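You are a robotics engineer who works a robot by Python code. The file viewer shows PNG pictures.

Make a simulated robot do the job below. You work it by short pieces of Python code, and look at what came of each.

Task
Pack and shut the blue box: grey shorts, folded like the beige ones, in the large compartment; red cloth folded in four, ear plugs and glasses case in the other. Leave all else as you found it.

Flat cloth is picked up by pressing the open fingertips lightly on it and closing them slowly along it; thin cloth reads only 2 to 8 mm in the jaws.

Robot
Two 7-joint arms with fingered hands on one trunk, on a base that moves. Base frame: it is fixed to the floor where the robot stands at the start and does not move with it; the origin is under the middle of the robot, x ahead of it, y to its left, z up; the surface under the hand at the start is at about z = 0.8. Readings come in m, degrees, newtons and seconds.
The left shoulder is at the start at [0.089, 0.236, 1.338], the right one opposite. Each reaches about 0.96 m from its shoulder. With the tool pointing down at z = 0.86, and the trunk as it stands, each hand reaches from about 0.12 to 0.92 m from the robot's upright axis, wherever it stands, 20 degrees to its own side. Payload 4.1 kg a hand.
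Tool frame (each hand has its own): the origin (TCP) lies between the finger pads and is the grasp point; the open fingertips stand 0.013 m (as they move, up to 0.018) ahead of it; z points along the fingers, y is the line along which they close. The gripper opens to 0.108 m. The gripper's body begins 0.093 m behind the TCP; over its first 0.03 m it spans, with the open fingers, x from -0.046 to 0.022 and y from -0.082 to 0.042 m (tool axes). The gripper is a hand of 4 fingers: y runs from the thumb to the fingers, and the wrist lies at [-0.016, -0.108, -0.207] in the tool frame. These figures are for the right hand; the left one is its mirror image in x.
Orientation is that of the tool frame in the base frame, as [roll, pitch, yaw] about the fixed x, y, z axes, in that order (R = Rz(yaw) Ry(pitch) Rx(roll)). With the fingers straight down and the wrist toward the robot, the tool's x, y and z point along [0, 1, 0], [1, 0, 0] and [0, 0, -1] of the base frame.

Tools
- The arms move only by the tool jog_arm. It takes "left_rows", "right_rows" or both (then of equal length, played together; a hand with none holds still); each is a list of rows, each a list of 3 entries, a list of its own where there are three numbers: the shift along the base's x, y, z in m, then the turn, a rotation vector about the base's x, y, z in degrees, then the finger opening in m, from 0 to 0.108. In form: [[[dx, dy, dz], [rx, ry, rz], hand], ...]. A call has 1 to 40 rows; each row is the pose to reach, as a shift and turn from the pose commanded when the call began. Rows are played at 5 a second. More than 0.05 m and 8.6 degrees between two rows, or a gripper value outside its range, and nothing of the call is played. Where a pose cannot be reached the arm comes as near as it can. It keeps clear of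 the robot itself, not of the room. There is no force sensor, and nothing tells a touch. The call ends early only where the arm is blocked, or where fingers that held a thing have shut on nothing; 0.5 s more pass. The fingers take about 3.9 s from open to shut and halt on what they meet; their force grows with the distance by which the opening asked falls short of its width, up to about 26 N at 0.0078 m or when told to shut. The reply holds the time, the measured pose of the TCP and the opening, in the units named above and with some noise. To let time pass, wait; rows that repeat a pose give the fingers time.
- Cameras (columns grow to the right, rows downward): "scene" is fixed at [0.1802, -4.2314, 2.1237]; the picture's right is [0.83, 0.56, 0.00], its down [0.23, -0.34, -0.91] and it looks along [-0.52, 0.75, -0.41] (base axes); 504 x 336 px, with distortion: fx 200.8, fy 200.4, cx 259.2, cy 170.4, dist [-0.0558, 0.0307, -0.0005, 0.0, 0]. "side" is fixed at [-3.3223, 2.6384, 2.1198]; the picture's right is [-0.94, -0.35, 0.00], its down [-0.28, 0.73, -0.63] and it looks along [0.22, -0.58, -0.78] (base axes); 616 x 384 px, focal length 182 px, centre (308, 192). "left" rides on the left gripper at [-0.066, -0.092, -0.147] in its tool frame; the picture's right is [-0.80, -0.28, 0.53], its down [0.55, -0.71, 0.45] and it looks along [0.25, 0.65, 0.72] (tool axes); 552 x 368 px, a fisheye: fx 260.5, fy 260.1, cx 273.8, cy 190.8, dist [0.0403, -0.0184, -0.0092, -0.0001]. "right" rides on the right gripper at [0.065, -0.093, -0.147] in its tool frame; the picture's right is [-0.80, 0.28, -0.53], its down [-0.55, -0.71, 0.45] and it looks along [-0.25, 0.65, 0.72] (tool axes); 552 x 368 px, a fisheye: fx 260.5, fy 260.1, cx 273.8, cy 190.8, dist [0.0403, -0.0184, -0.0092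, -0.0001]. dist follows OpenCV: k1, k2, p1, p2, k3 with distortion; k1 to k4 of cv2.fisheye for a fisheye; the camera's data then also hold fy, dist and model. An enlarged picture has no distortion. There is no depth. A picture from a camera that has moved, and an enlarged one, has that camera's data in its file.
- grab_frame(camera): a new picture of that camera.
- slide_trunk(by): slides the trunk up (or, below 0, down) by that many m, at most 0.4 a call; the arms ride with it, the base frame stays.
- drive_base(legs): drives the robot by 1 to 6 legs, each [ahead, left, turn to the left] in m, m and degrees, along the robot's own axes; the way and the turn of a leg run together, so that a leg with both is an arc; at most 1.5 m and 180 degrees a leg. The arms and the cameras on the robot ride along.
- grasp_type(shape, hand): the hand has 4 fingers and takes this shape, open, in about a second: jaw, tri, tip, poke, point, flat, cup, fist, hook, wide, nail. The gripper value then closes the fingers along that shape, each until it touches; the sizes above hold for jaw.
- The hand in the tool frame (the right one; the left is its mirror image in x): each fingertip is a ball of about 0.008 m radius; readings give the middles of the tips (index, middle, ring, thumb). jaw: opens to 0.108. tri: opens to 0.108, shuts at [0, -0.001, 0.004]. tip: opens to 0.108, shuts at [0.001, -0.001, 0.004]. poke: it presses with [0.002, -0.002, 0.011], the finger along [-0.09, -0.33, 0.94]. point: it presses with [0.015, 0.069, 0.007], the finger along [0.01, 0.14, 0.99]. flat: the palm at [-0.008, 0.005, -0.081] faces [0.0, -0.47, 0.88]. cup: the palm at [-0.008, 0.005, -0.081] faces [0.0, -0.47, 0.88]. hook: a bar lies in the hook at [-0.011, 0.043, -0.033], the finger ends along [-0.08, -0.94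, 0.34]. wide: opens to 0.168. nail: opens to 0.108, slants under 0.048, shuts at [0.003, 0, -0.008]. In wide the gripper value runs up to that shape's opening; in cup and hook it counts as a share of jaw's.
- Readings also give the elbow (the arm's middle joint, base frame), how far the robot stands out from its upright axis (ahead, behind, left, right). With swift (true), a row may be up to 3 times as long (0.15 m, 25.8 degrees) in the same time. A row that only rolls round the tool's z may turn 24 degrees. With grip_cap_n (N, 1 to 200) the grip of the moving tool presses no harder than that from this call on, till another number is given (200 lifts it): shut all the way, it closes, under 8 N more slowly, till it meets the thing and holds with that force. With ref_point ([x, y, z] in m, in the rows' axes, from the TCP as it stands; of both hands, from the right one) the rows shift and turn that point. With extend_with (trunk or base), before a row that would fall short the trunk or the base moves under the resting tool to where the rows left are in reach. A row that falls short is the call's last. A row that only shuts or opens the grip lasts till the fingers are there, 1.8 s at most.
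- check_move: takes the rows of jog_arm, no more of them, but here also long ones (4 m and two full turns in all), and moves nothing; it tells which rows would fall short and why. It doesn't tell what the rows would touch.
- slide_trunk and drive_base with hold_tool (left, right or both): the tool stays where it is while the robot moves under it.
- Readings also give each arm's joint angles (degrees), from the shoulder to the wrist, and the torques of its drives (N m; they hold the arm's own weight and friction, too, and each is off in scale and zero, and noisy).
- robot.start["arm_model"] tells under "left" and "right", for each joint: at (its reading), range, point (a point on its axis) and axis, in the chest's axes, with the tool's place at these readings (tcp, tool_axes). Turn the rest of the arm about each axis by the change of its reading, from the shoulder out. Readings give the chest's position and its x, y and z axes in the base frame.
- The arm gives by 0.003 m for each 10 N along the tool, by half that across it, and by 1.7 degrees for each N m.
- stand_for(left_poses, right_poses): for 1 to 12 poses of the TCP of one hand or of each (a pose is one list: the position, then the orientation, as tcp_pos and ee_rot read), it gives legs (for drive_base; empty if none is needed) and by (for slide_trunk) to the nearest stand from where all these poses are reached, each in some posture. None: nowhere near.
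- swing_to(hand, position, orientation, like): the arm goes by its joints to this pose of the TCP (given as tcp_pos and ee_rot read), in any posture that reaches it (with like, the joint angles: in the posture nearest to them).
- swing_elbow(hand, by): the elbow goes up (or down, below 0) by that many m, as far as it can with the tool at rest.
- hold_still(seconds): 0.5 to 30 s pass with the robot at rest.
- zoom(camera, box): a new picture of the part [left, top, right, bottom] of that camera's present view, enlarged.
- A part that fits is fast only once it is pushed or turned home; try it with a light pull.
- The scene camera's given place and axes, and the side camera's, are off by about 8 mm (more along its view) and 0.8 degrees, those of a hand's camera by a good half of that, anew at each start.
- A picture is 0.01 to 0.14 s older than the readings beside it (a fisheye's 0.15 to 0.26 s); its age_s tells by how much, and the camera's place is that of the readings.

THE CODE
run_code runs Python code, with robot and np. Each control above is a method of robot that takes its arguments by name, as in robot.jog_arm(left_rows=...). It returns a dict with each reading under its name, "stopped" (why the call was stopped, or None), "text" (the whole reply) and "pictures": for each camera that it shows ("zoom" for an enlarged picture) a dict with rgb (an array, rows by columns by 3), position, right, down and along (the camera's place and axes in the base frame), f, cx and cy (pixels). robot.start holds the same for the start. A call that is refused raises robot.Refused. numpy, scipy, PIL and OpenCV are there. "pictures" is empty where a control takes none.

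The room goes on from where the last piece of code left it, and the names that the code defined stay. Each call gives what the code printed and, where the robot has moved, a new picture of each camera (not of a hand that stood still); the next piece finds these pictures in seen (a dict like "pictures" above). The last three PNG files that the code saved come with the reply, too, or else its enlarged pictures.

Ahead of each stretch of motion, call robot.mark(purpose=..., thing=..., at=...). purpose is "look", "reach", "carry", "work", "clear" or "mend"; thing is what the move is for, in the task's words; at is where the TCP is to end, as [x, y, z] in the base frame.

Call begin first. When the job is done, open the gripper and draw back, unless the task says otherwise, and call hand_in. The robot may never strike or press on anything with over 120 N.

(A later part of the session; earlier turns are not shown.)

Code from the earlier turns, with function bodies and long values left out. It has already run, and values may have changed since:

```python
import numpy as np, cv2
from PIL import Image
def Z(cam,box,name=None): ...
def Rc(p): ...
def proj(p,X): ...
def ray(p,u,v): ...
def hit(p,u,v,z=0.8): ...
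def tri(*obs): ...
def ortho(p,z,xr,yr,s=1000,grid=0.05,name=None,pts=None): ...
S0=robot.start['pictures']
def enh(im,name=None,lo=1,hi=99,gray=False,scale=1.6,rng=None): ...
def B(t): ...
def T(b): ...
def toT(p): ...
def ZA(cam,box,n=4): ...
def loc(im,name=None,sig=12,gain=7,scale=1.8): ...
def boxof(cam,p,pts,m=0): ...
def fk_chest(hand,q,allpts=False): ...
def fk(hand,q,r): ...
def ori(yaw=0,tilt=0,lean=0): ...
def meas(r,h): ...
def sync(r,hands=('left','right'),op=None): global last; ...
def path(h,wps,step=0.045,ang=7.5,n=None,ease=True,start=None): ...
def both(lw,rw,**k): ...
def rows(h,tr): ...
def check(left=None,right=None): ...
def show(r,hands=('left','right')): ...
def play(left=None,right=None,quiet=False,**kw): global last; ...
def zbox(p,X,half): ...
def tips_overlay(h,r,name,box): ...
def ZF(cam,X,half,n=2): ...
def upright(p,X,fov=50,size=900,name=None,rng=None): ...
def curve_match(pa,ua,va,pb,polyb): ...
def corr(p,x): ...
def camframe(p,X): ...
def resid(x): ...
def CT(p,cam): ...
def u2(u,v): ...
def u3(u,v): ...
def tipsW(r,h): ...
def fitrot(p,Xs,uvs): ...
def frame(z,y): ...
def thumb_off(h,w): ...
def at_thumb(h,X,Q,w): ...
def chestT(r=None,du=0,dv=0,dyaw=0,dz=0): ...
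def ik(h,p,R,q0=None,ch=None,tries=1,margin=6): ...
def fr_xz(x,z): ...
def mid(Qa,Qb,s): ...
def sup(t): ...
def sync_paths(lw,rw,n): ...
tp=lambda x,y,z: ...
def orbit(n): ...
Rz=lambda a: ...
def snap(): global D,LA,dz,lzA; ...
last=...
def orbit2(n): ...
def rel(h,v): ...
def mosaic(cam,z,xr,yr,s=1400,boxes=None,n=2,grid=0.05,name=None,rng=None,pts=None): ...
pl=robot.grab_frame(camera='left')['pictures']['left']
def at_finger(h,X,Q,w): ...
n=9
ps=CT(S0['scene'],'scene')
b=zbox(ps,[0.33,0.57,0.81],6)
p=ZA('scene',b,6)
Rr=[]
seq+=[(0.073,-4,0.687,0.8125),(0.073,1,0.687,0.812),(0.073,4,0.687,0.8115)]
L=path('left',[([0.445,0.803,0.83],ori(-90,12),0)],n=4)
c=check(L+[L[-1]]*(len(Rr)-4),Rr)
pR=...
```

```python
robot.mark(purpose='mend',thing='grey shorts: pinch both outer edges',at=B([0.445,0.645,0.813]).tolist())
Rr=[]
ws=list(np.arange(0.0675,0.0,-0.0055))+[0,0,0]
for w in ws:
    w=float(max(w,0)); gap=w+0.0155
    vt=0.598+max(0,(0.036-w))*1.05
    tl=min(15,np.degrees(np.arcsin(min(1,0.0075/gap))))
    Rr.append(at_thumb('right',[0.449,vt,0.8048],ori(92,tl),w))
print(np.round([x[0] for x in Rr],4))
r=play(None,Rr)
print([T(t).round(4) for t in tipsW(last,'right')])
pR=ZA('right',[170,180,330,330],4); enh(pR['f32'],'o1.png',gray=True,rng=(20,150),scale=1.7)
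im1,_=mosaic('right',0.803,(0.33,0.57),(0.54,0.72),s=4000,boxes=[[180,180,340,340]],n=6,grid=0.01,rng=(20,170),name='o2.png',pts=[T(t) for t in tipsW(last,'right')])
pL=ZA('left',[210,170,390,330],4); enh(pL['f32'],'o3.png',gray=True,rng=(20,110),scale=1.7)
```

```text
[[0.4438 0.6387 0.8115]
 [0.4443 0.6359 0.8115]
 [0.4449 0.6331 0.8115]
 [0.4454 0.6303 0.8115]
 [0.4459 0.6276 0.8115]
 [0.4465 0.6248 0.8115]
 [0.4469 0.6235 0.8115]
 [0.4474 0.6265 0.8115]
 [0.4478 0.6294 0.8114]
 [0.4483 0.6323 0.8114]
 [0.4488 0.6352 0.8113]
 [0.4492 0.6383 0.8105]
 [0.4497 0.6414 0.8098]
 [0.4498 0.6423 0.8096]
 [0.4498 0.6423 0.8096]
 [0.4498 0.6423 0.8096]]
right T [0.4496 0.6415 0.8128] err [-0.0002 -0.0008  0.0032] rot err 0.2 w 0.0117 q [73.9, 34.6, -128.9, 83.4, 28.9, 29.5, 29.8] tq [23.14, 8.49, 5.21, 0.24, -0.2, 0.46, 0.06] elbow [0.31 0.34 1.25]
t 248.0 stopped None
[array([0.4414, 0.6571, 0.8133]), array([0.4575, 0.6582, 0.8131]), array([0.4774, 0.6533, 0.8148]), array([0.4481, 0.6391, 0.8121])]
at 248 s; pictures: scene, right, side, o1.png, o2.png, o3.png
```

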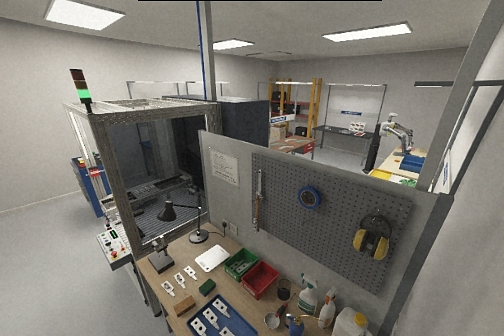

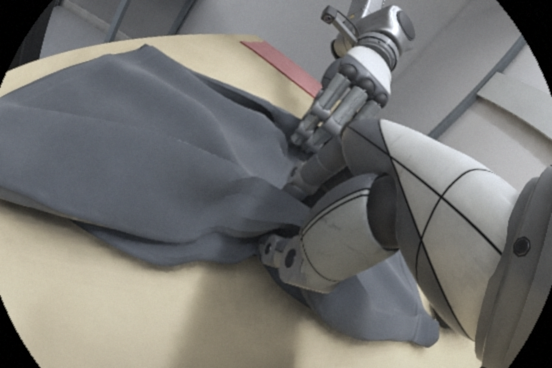

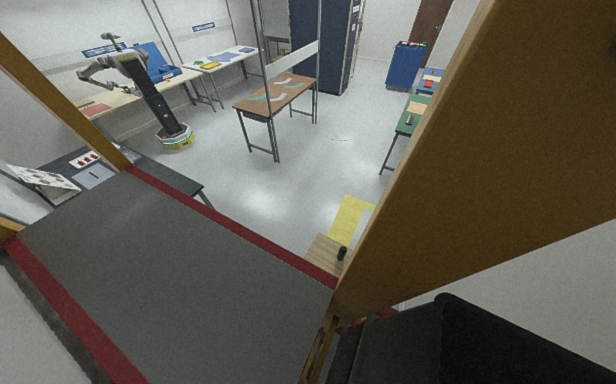

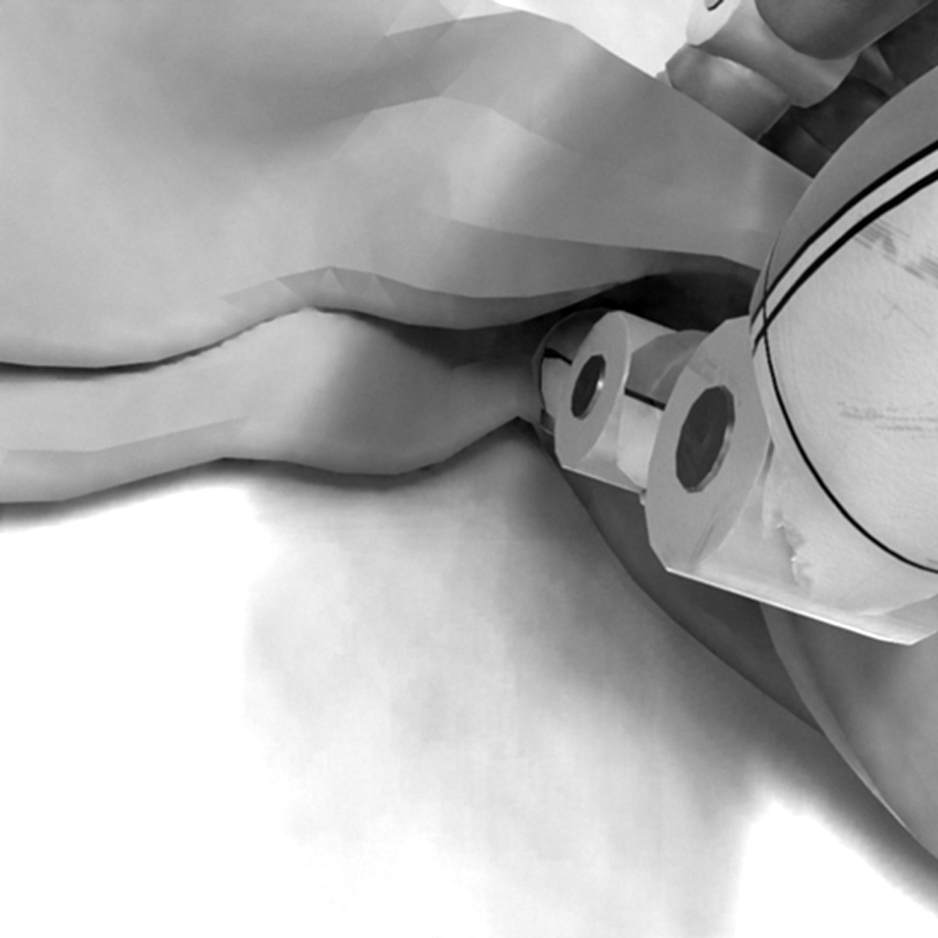

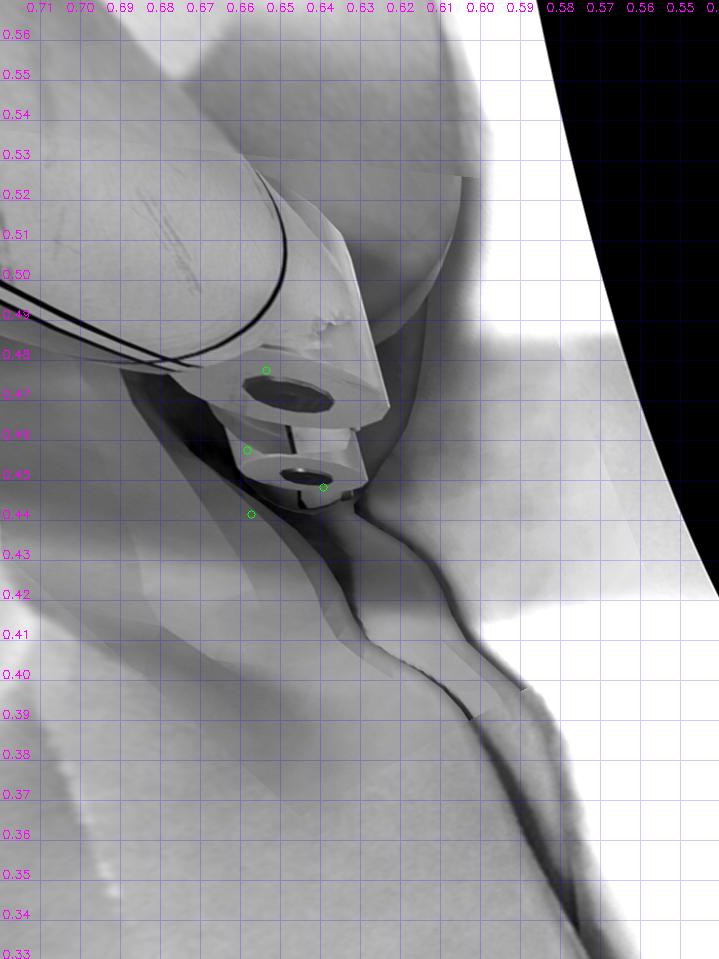

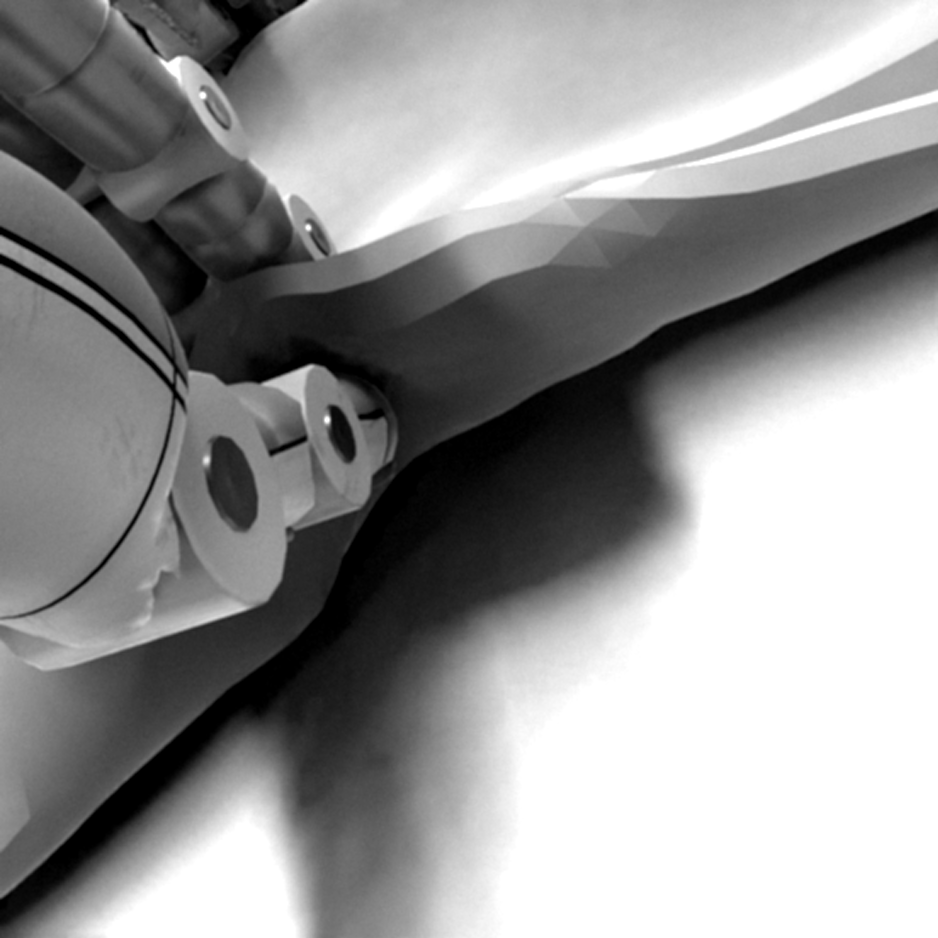

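```python
robot.mark(purpose='work',thing='grey shorts: lift at mid-length so they fold across',at=B([0.447,0.635,0.89]).tolist())
L,Rr=sync_paths([([0.447,0.803,0.89],ori(-90,8),0)],[([0.447,0.636,0.89],ori(92,10),0)],5)
r=play(L,Rr)
pR=ZA('right',[100,130,380,368],4); enh(pR['f32'],'o2.png',gray=True,rng=(20,150),scale=1.7)
ps=CT(S0['scene'],'scene')
b=zbox(ps,[0.38,0.57,0.84],8); p=ZA('scene',b,6); enh(p['f32'],'o3.png',scale=2,gray=True,rng=(10,170))
```

```text
left T [0.4473 0.8024 0.8906] err [ 0.0003 -0.0006  0.0006] rot err 0.1 w 0.0023 q [65.8, 59.7, -110.1, 103.7, -24.4, 8.5, 83.5] tq [18.11, 8.25, 8.29, 3.08, 0.31, 0.37, -0.04] elbow [0.38 1.2  1.28]
right T [0.4466 0.6363 0.8902] err [-0.0004  0.0003  0.0002] rot err 0.5 w 0.0099 q [85.2, 39.9, -131.2, 96.5, 26.6, 22.7, 36.5] tq [25.41, 12.02, 7.41, 0.58, -0.22, 1.13, 0.09] elbow [0.31 0.32 1.33]
t 249.6 stopped None
at 250 s; pictures: scene, right, left, side, o2.png, o3.png
```

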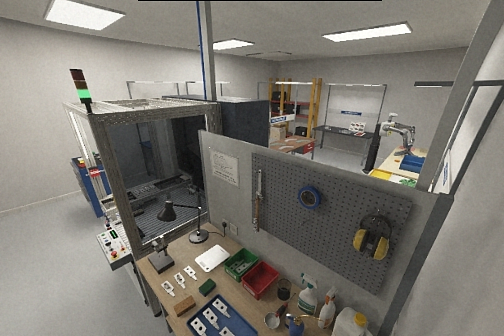

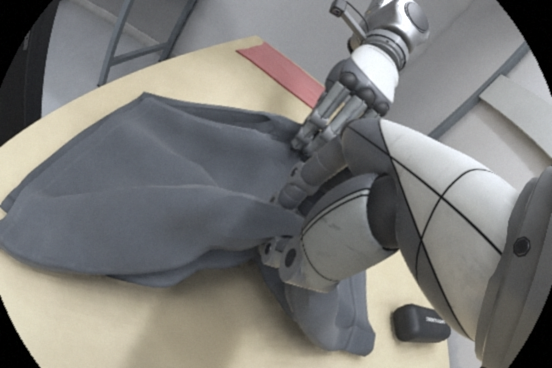

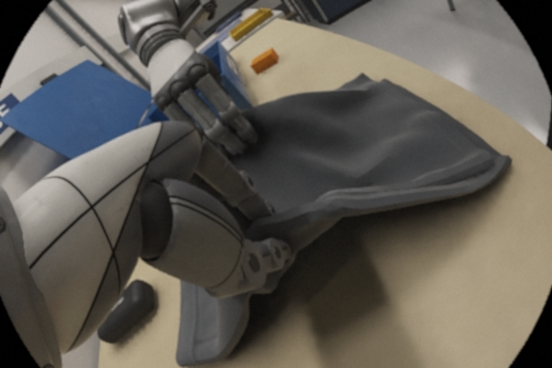

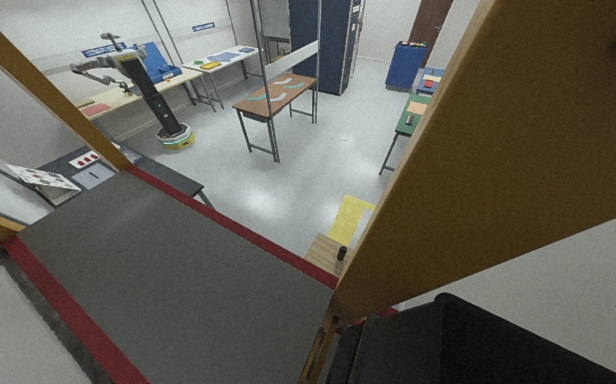

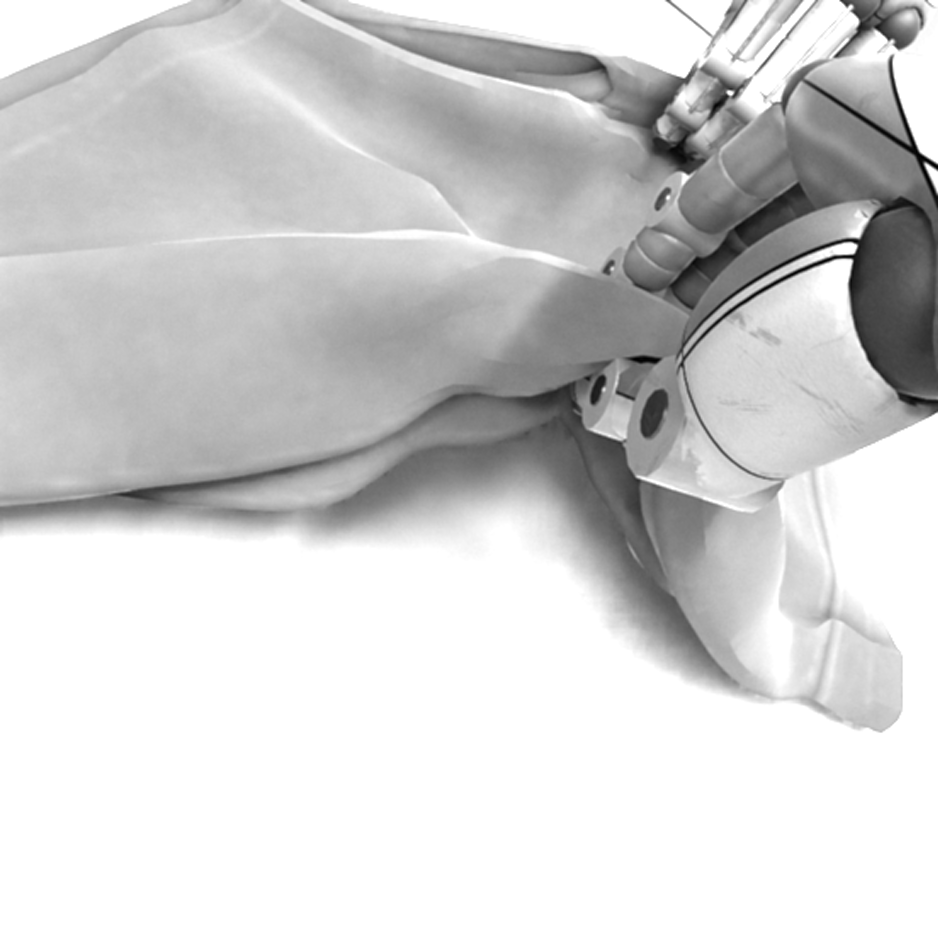

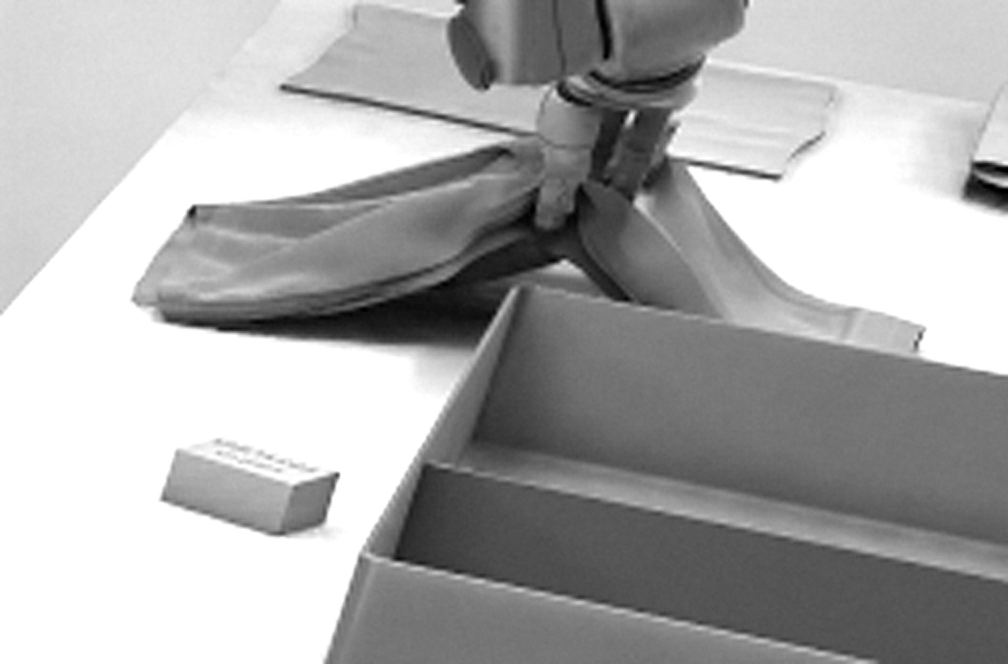

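```python
robot.mark(purpose='work',thing='grey shorts: lift at mid-length so they fold across',at=B([0.46,0.632,1.12]).tolist())
L,Rr=sync_paths([([0.45,0.804,1.0],ori(-90,10),0),([0.46,0.804,1.12],ori(-90,15),0)],[([0.45,0.633,1.0],ori(91,12),0),([0.46,0.631,1.12],ori(90,15),0)],9)
c=check(L,Rr)
if 'every row' in c['text']:
    r=play(L,Rr)
    ps=CT(S0['scene'],'scene')
    b=zbox(ps,[0.45,0.7,1.0],12); p=ZA('scene',b,4); enh(p['f32'],'o1.png',scale=2,gray=True,rng=(10,170))
    ps=CT(S0['side'],'side')
    b=zbox(ps,[0.45,0.7,1.0],18); p=ZA('side',b,4); enh(p['f32'],'o2.png',scale=1.6)
```

```text
CHECK every row is in reach
left fingertips at the last pose, as now bent (base frame): [[0.548, 0.728, 1.118], [0.563, 0.73, 1.119], [0.582, 0.735, 1.121], [0.553, 0.743, 1.119]]
right fingertips at the last pose, as now bent (base frame): [[0.528, 0.586, 1.121], [0.544, 0.583, 1.12], [0.562, 0.576, 1.122], [0.531, 0.567, 1.12]]
left T [0.4603 0.8028 1.1206] err [ 0.0003 -0.0012  0.0006] rot err 0.2 w 0.0021 q [90.3, 76.1, -112.0, 117.8, -19.3, 19.5, 94.7] tq [17.05, 4.95, 9.36, 0.33, 0.76, 0.18, 0.01] elbow [0.34 1.24 1.43]
right T [0.4594 0.6312 1.1205] err [-0.0006  0.0002  0.0005] rot err 0.3 w 0.0083 q [109.1, 53.6, -133.0, 108.4, 20.6, 32.7, 56.3] tq [25.41, 7.42, 7.11, -3.01, 0.61, 0.9, 0.19] elbow [0.26 0.3  1.5 ]
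t 252.0 stopped None
at 253 s; pictures: scene, right, left, side, o1.png, o2.png
```

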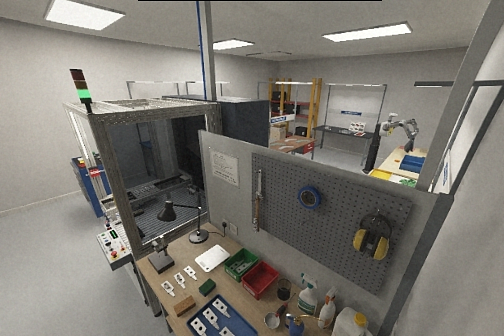

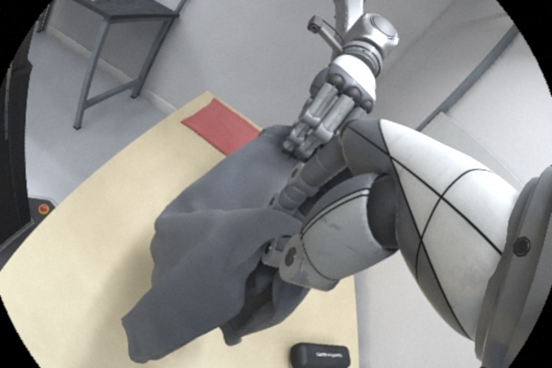

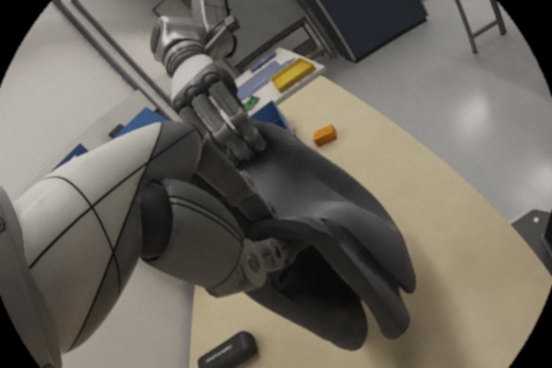

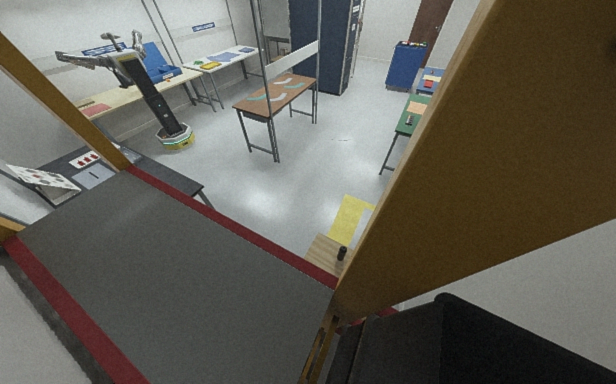

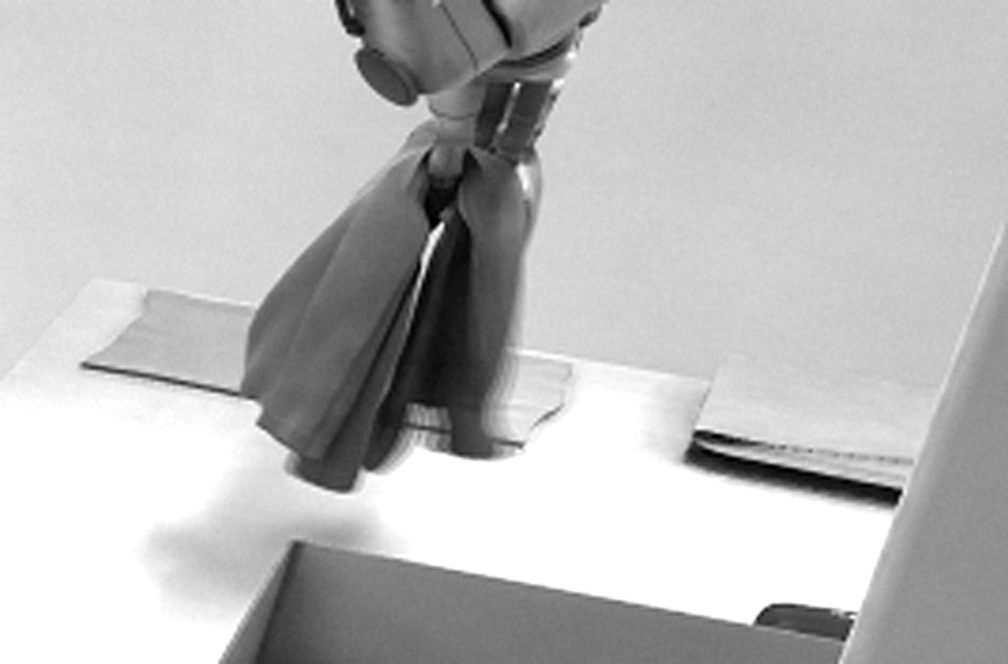

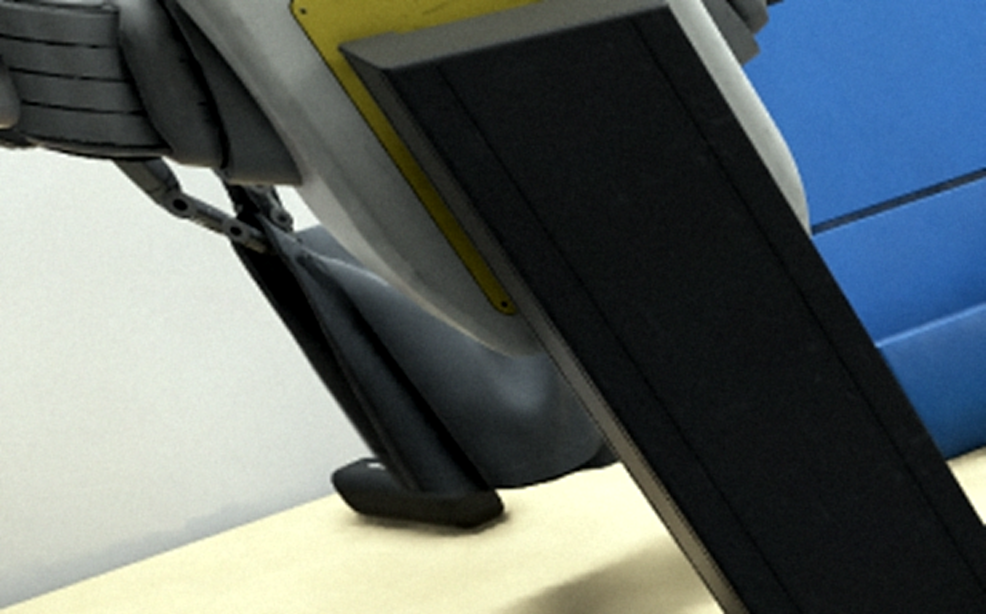

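```python
names=[k for k,v in list(globals().items()) if isinstance(v,dict) and 'rgb' in v]
for k in names:
    p=globals()[k]; print(k,p['rgb'].shape,round(p['f']),T(p['position']).round(2),end=' | ')
ps=CT(S0['scene'],'scene')
b=zbox(ps,[0.68,0.08,0.98],20); pBsc=ZA('scene',b,6); enh(pBsc['f32'],'o1.png',scale=2.4)
ps=CT(S0['side'],'side')
b=zbox(ps,[0.68,0.05,0.98],22); pBsd=ZA('side',b,6); enh(pBsd['f32'],'o2.png',scale=2)
```

```text
p (384, 616, 3) 1941 [-3.62  2.21  2.12] | z2 (552, 552, 3) 871 [0.6  1.07 1.02] | zz (552, 552, 3) 524 [0.29 0.72 1.22] | a (384, 616, 3) 2669 [-3.62  2.21  2.12] | d (552, 552, 3) 424 [0.48 0.29 1.44] | e (552, 552, 3) 198 [0.48 0.29 1.44] | g1 (552, 552, 3) 1220 [0.48 0.29 1.44] | g2 (332, 504, 3) 3051 [ 0.69 -4.18  2.12] | g3 (384, 616, 3) 2911 [-3.62  2.21  2.12] | h1 (552, 552, 3) 1615 [0.48 0.29 1.44] | hl (552, 552, 3) 467 [0.42 1.   1.44] | hr (552, 552, 3) 510 [0.4  0.51 1.4 ] | bl (552, 552, 3) 1228 [0.42 1.   1.44] | b1 (552, 552, 3) 2059 [0.42 1.   1.44] | b2 (552, 552, 3) 2059 [0.42 1.   1.44] | b3 (552, 552, 3) 346 [0.4  0.51 1.4 ] | b4 (552, 552, 3) 358 [0.4  0.51 1.4 ] | hs (384, 616, 3) 2911 [-3.62  2.21  2.12] | q1 (552, 552, 3) 589 [0.4  0.51 1.4 ] | q2 (552, 552, 3) 1061 [0.42 1.   1.44] | q3 (552, 552, 3) 699 [0.42 1.   1.44] | q4 (552, 552, 3) 1617 [0.42 1.   1.44] | q5 (552, 552, 3) 799 [0.4  0.51 1.4 ] | S2 (368, 552, 3) 260 [0.3 0.7 1.1] | w1 (552, 552, 3) 370 [0.3 0.7 1.1] | w2 (552, 552, 3) 1039 [0.3 0.7 1.1] | w3 (552, 552, 3) 911 [0.3 0.7 1.1] | W2 (552, 552, 3) 1039 [0.21 0.73 1.1 ] | lz (552, 552, 3) 452 [0.3  1.23 1.22] | rz (552, 552, 3) 244 [0.35 0.62 1.4 ] | sz (332, 504, 3) 2416 [ 0.69 -4.18  2.12] | SL (368, 552, 3) 260 [0.6  1.07 1.02] | U1 (1000, 1000, 3) 714 [0.24 0.58 1.23] | sz2 (332, 504, 3)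 3051 [ 0.69 -4.18  2.12] | lz2 (552, 552, 3) 713 [0.28 1.02 1.22] | U2 (1000, 1000, 3) 2166 [0.15 1.05 1.22] | dz (384, 616, 3) 1557 [-3.62  2.21  2.12] | RZ (552, 552, 3) 244 [0.27 0.66 1.4 ] | SZ (332, 504, 3) 3051 [ 1.2  -4.06  2.12] | lz3 (552, 552, 3) 698 [0.48 0.93 0.96] | L3 (552, 552, 3) 698 [0.37 0.97 0.96] | q (384, 616, 3) 2911 [-3.86  1.76  2.12] | U3 (1000, 1000, 3) 1539 [0.37 0.98 0.96] | trp (552, 552, 3) 865 [0.3 0.7 1.1] | lzA (552, 552, 3) 565 [0.5  0.94 1.21] | LA (552, 552, 3) 565 [0.38 0.99 1.2 ] | D (384, 616, 3) 2911 [-3.86  1.76  2.12] | SC (332, 504, 3) 2156 [ 1.2  -4.06  2.12] | lzB (552, 552, 3) 229 [0.55 0.9  0.98] | LB (552, 552, 3) 231 [0.28 0.95 1.43] | lzA2 (552, 552, 3) 783 [0.47 1.18 0.91] | LB2 (552, 552, 3) 783 [0.32 1.22 0.91] | SR (368, 552, 3) 260 [0.16 0.93 1.02] | rzA (552, 552, 3) 200 [0.42 0.75 1.4 ] | rzB (552, 552, 3) 230 [0.55 0.71 0.98] | RB (552, 552, 3) 230 [0.3  0.73 1.43] | UB (1000, 1000, 3) 2005 [0.26 1.11 1.26] | lzC (552, 552, 3) 336 [0.37 1.02 1.5 ] | LC (552, 552, 3) 336 [0.25 1.05 1.5 ] | RA (552, 552, 3) 788 [0.3  0.69 1.32] | SC2 (332, 504, 3) 3051 [ 1.2  -4.06  2.12] | rzC (552, 552, 3) 563 [0.48 0.7  1.31] | UA (1000, 1000, 3) 1539 [0.26 1.11 1.26] | E (552, 552, 3) 198 [0.45 0.35 1.43] | z1 (552, 552, 3) 898 [0.16 0.93 1.02] | pl (368, 552, 3) 260 [0.6  1.07 1.02] | pr (368, 552, 3) 260 [0.16 0.93 1.02] | ps (384, 616, 3) 182 [-3.86  1.76  2.12] | pL (552, 552, 3) 691 [0.38 0.92 0.96] | pR (552, 552, 3) 376 [0.39 0.52 1.02] | pS (384, 616, 3) 2911 [-3.62  2.21  2.12] | pR2 (552, 552, 3) 867 [0.38 0.45 1.03] |
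at 257 s; pictures: o1.png, o2.png
```

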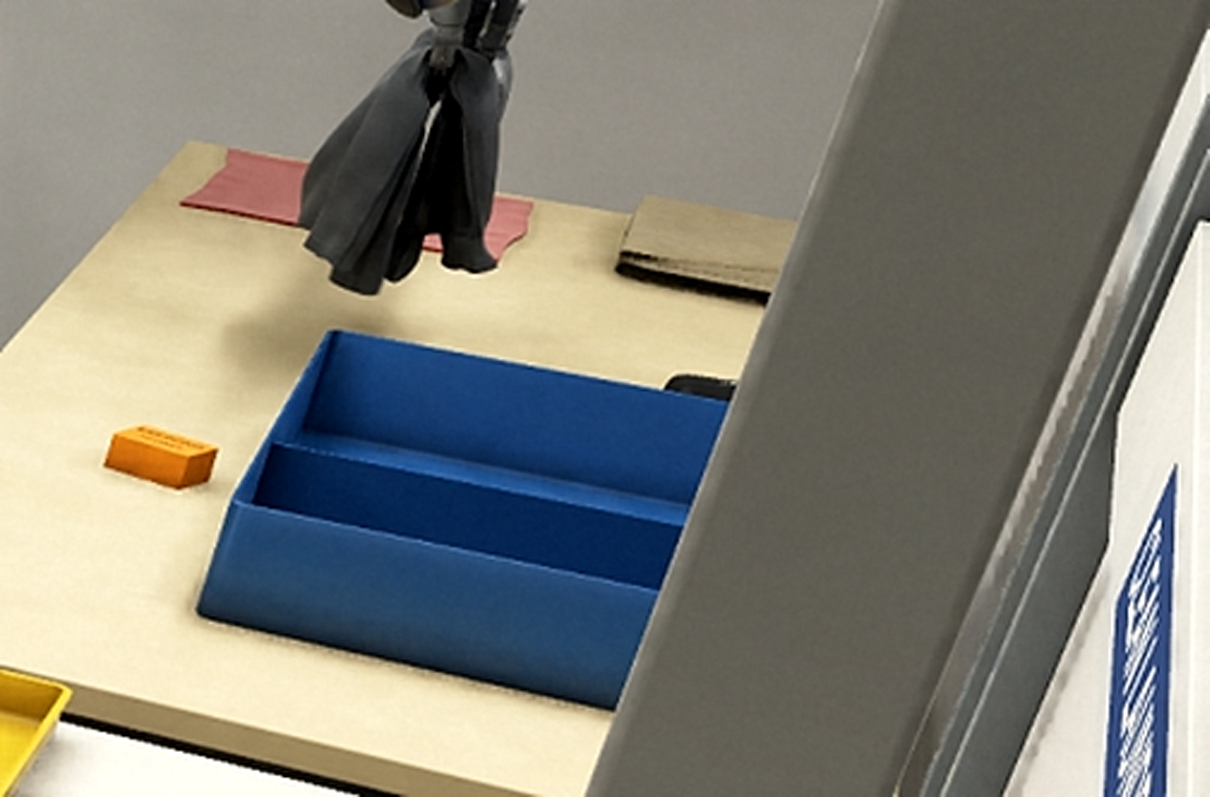

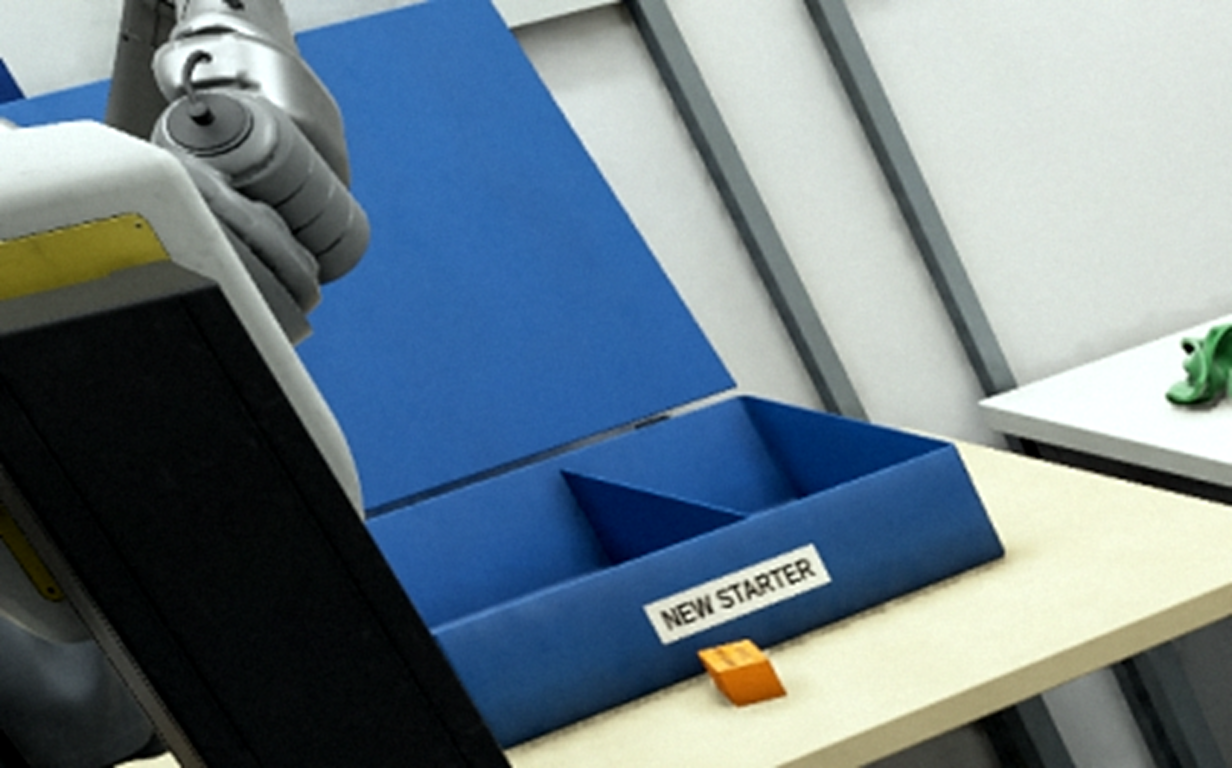

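```python
A=CT(pBsc,'scene'); Bq=CT(pBsd,'side')
print('NR rim',tri((A,235/2.4,501/2.4),(Bq,953/2,444/2)))
print('NR bot',tri((A,197/2.4,613/2.4),(Bq,1004/2,553/2)))
for z in (0.905,0.91):
    print(z,'NL',hit(A,331/2.4,331/2.4,z).round(3),'div',hit(A,275/2.4,445/2.4,z).round(3),'FR',hit(Bq,741/2,396/2,z).round(3),'divfar',hit(Bq,563/2,470/2,z).round(3),'NR',hit(Bq,953/2,444/2,z).round(3))
pl_=CT(pl,'left')
im=cv2.resize(pl['rgb'],None,fx=3,fy=3,interpolation=cv2.INTER_CUBIC)
Image.fromarray(im[:400,:1000]).save('o1.png')
print(T(S0['left']['position']),T(S0['right']['position']))
Image.fromarray(np.hstack([cv2.resize(S0['left']['rgb'],None,fx=1.7,fy=1.7),cv2.resize(S0['right']['rgb'],None,fx=1.7,fy=1.7)])).save('o2.png')
```

```text
NR rim (array([ 0.4524, -0.2198,  0.9074]), array([0.0008, 0.0008]))
NR bot (array([ 0.4502, -0.2182,  0.8016]), array([0.0016, 0.0016]))
0.905 NL [0.448 0.392 0.905] div [ 0.456 -0.025  0.905] FR [ 0.814 -0.221  0.905] divfar [0.774 0.025 0.905] NR [ 0.463 -0.226  0.905]
0.91 NL [0.449 0.373 0.91 ] div [ 0.457 -0.042  0.91 ] FR [ 0.795 -0.211  0.91 ] divfar [0.756 0.034 0.91 ] NR [ 0.446 -0.216  0.91 ]
[0.48498575 0.28825349 1.4354    ] [ 0.5230519  -0.20639444  1.3983    ]
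at 257 s; pictures: o1.png, o2.png
```

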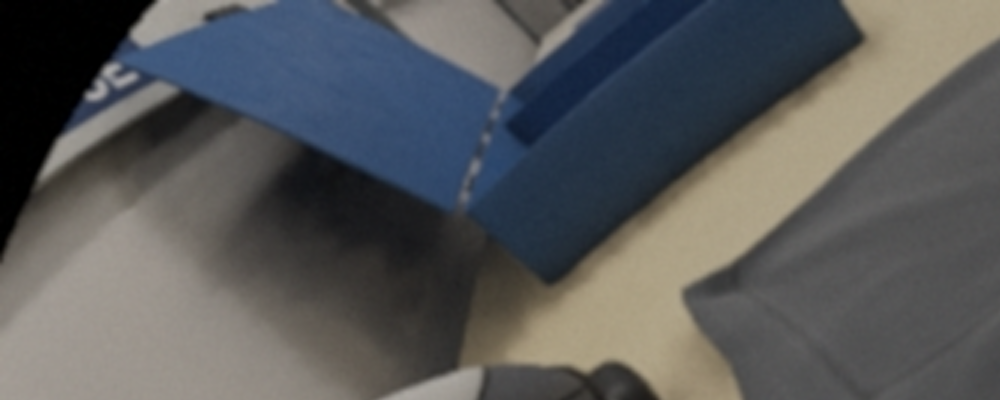

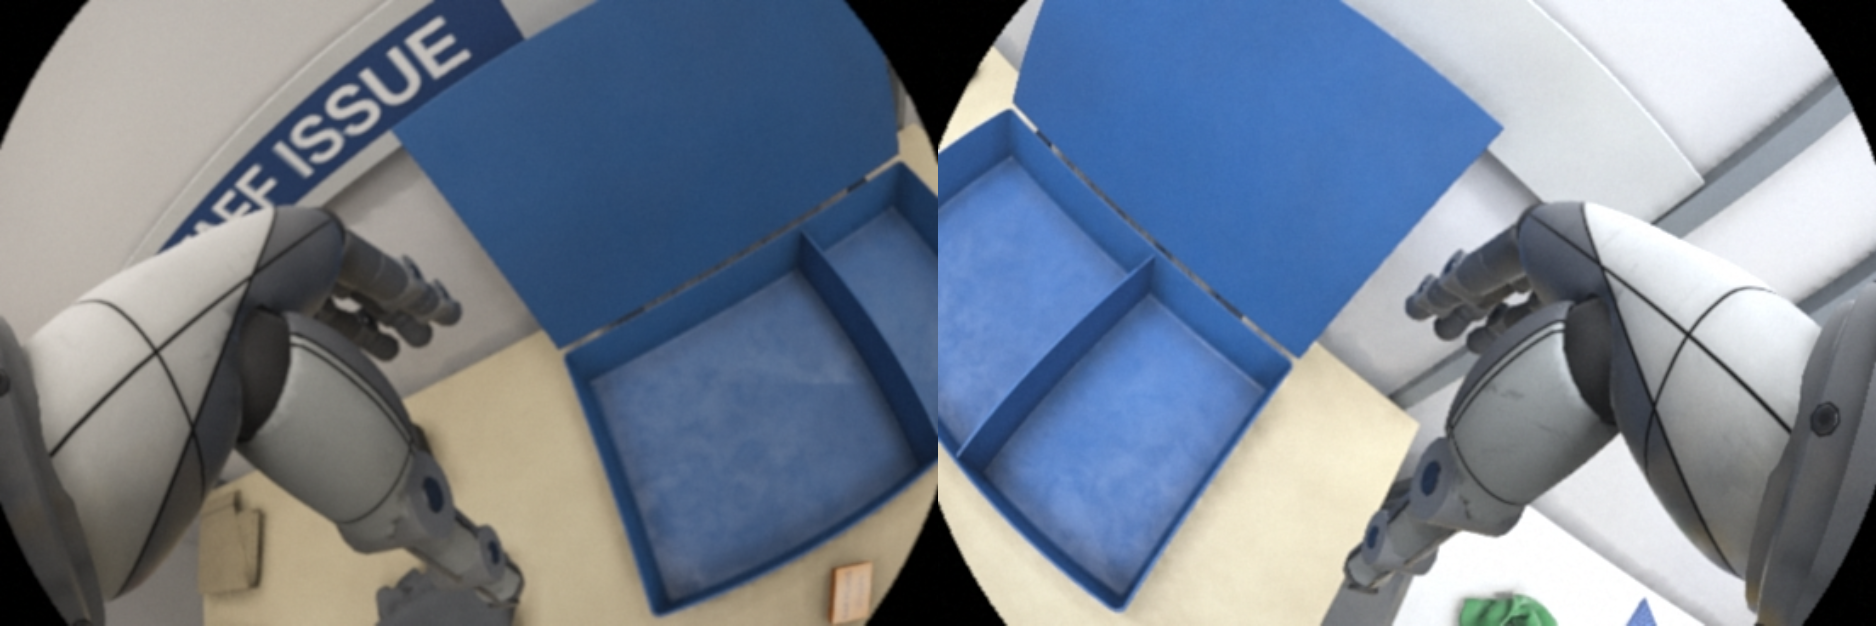

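```python
SL0=CT(S0['left'],'left'); SR0=CT(S0['right'],'right')
a=ortho(SL0,0.907,(0.30,0.90),(-0.28,0.46),s=1300,grid=0.05)
b=ortho(SR0,0.907,(0.30,0.90),(-0.28,0.46),s=1300,grid=0.05)
Image.fromarray(np.hstack([a,b])).save('o1.png')
k=1.7
print('FL rim',tri((SL0,566/k,354/k),(SR0,(1010-938)/k,110/k)))
print('FL floor',tri((SL0,591/k,383/k),(SR0,(1011-938)/k,156/k)))
print('div far top',tri((SL0,802/k,231/k),(SR0,(1153-938)/k,255/k)))
print('FR rim',tri((SL0,899/k,162/k),(SR0,(1291-938)/k,365/k)))
print('FR floor',tri((SL0,893/k,206/k),(SR0,(1262-938)/k,390/k)))
print('lid TL',tri((SL0,391/k,124/k),(pl_,115/3,58/3)))
print('NL rim',tri((SL0,657/k,616/k),(A,331/2.4,331/2.4)))
print('div near top',tri((SR0,(960-938)/k,455/k),(A,275/2.4,445/2.4)))
print('NR rim',tri((SR0,(1121-938)/k,614/k),(A,235/2.4,501/2.4),(Bq,953/2,444/2)))
print('lid BL',tri((SL0,560/k,349/k),(SR0,(1014-938)/k,101/k)),'lid BR',tri((SR0,(1298-938)/k,358/k),(Bq,737/2,386/2)))
```

```text
FL rim (array([0.8046, 0.3859, 0.9093]), array([0.0012, 0.0012]))
FL floor (array([0.7985, 0.384 , 0.8107]), array([0.0009, 0.0009]))
div far top (array([0.8018, 0.0087, 0.9031]), array([0.0003, 0.0003]))
FR rim (array([ 0.8082, -0.222 ,  0.907 ]), array([0.0012, 0.0012]))
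FR floor (array([ 0.7972, -0.2133,  0.8198]), array([0.0016, 0.0016]))
lid TL (array([0.9057, 0.3866, 1.2663]), array([0.0039, 0.0039]))
NL rim (array([0.4493, 0.3856, 0.9067]), array([0.0006, 0.0006]))
div near top (array([0.4565, 0.0067, 0.8954]), array([0.0019, 0.0019]))
NR rim (array([ 0.4535, -0.224 ,  0.9077]), array([0.003 , 0.0013, 0.0034]))
lid BL (array([0.8129, 0.3896, 0.9189]), array([0.0009, 0.0009])) lid BR (array([ 0.8172, -0.2239,  0.9136]), array([0.0005, 0.0005]))
at 257 s; pictures: o1.png
```

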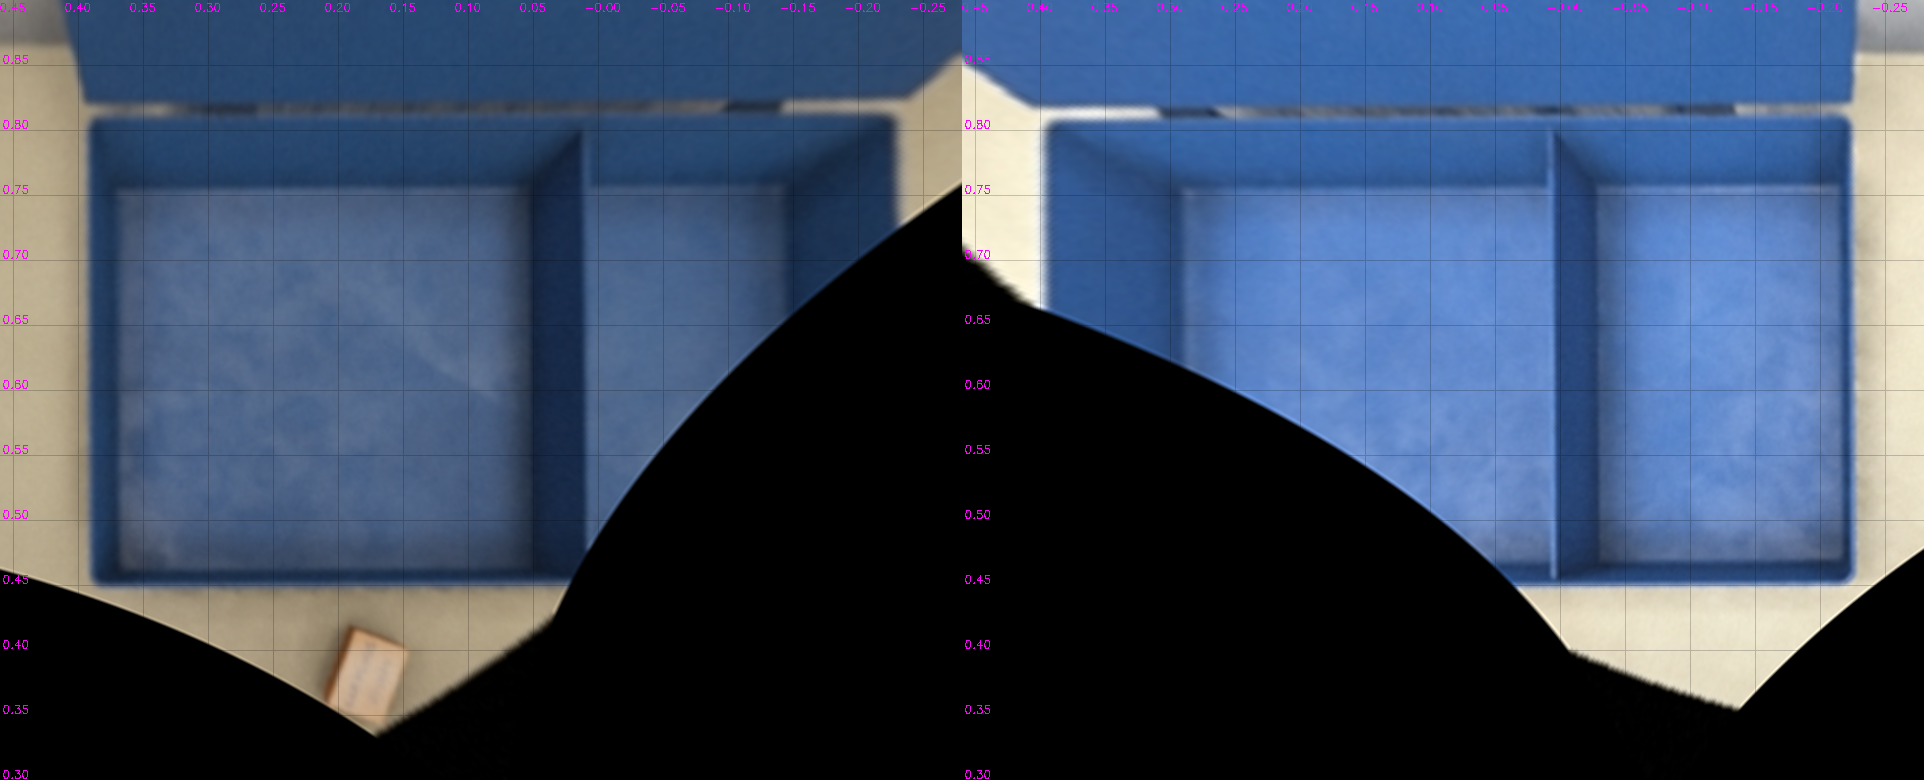

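```python
def sideview(p,v0,ur,zr,s=2000,name=None,rng=None,grid=0.05):
    H=int((zr[1]-zr[0])*s); W=int((ur[1]-ur[0])*s)
    us=ur[0]+np.arange(W)/s; zs=zr[1]-np.arange(H)/s
    X=np.stack([np.repeat(us[None],H,0),np.full((H,W),v0),np.repeat(zs[:,None],W,1)],-1)
    uv=proj(p,X).astype(np.float32); im=cv2.remap(p['rgb'],uv[...,0],uv[...,1],cv2.INTER_CUBIC)
    if rng: im=enh(im,None,gray=True,rng=rng,scale=1)
    ov=im.copy()
    for u in np.arange(np.ceil(ur[0]/grid)*grid,ur[1],grid): cv2.line(ov,(int((u-ur[0])*s),0),(int((u-ur[0])*s),H),(255,0,0),1)
    for z in np.arange(np.ceil(zr[0]/grid)*grid,zr[1],grid): cv2.line(ov,(0,int((zr[1]-z)*s)),(W,int((zr[1]-z)*s)),(255,0,0),1)
    im=cv2.addWeighted(im,0.75,ov,0.25,0)
    for u in np.arange(np.ceil(ur[0]/grid)*grid,ur[1],grid): cv2.putText(im,'%.2f'%u,(int((u-ur[0])*s)-14,12),0,0.4,(255,0,255),1)
    for z in np.arange(np.ceil(zr[0]/grid)*grid,zr[1],grid): cv2.putText(im,'%.2f'%z,(2,int((zr[1]-z)*s)-2),0,0.4,(255,0,255),1)
    if name: Image.fromarray(im).save(name)
    return im
ps=CT(S0['scene'],'scene')
b=zbox(ps,[0.43,0.7,1.0],10); p=ZA('scene',b,6); q=CT(p,'scene')
sideview(q,0.63,(0.25,0.65),(0.78,1.2),name='o1.png',rng=(10,150))
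pR=ZA('right',[100,120,360,368],4); enh(pR['f32'],'o2.png',gray=True,rng=(20,150),scale=1.8)
pL=ZA('left',[200,110,450,360],4); enh(pL['f32'],'o3.png',gray=True,rng=(5,110),scale=1.8)
```

```text
at 257 s; pictures: o1.png, o2.png, o3.png
```

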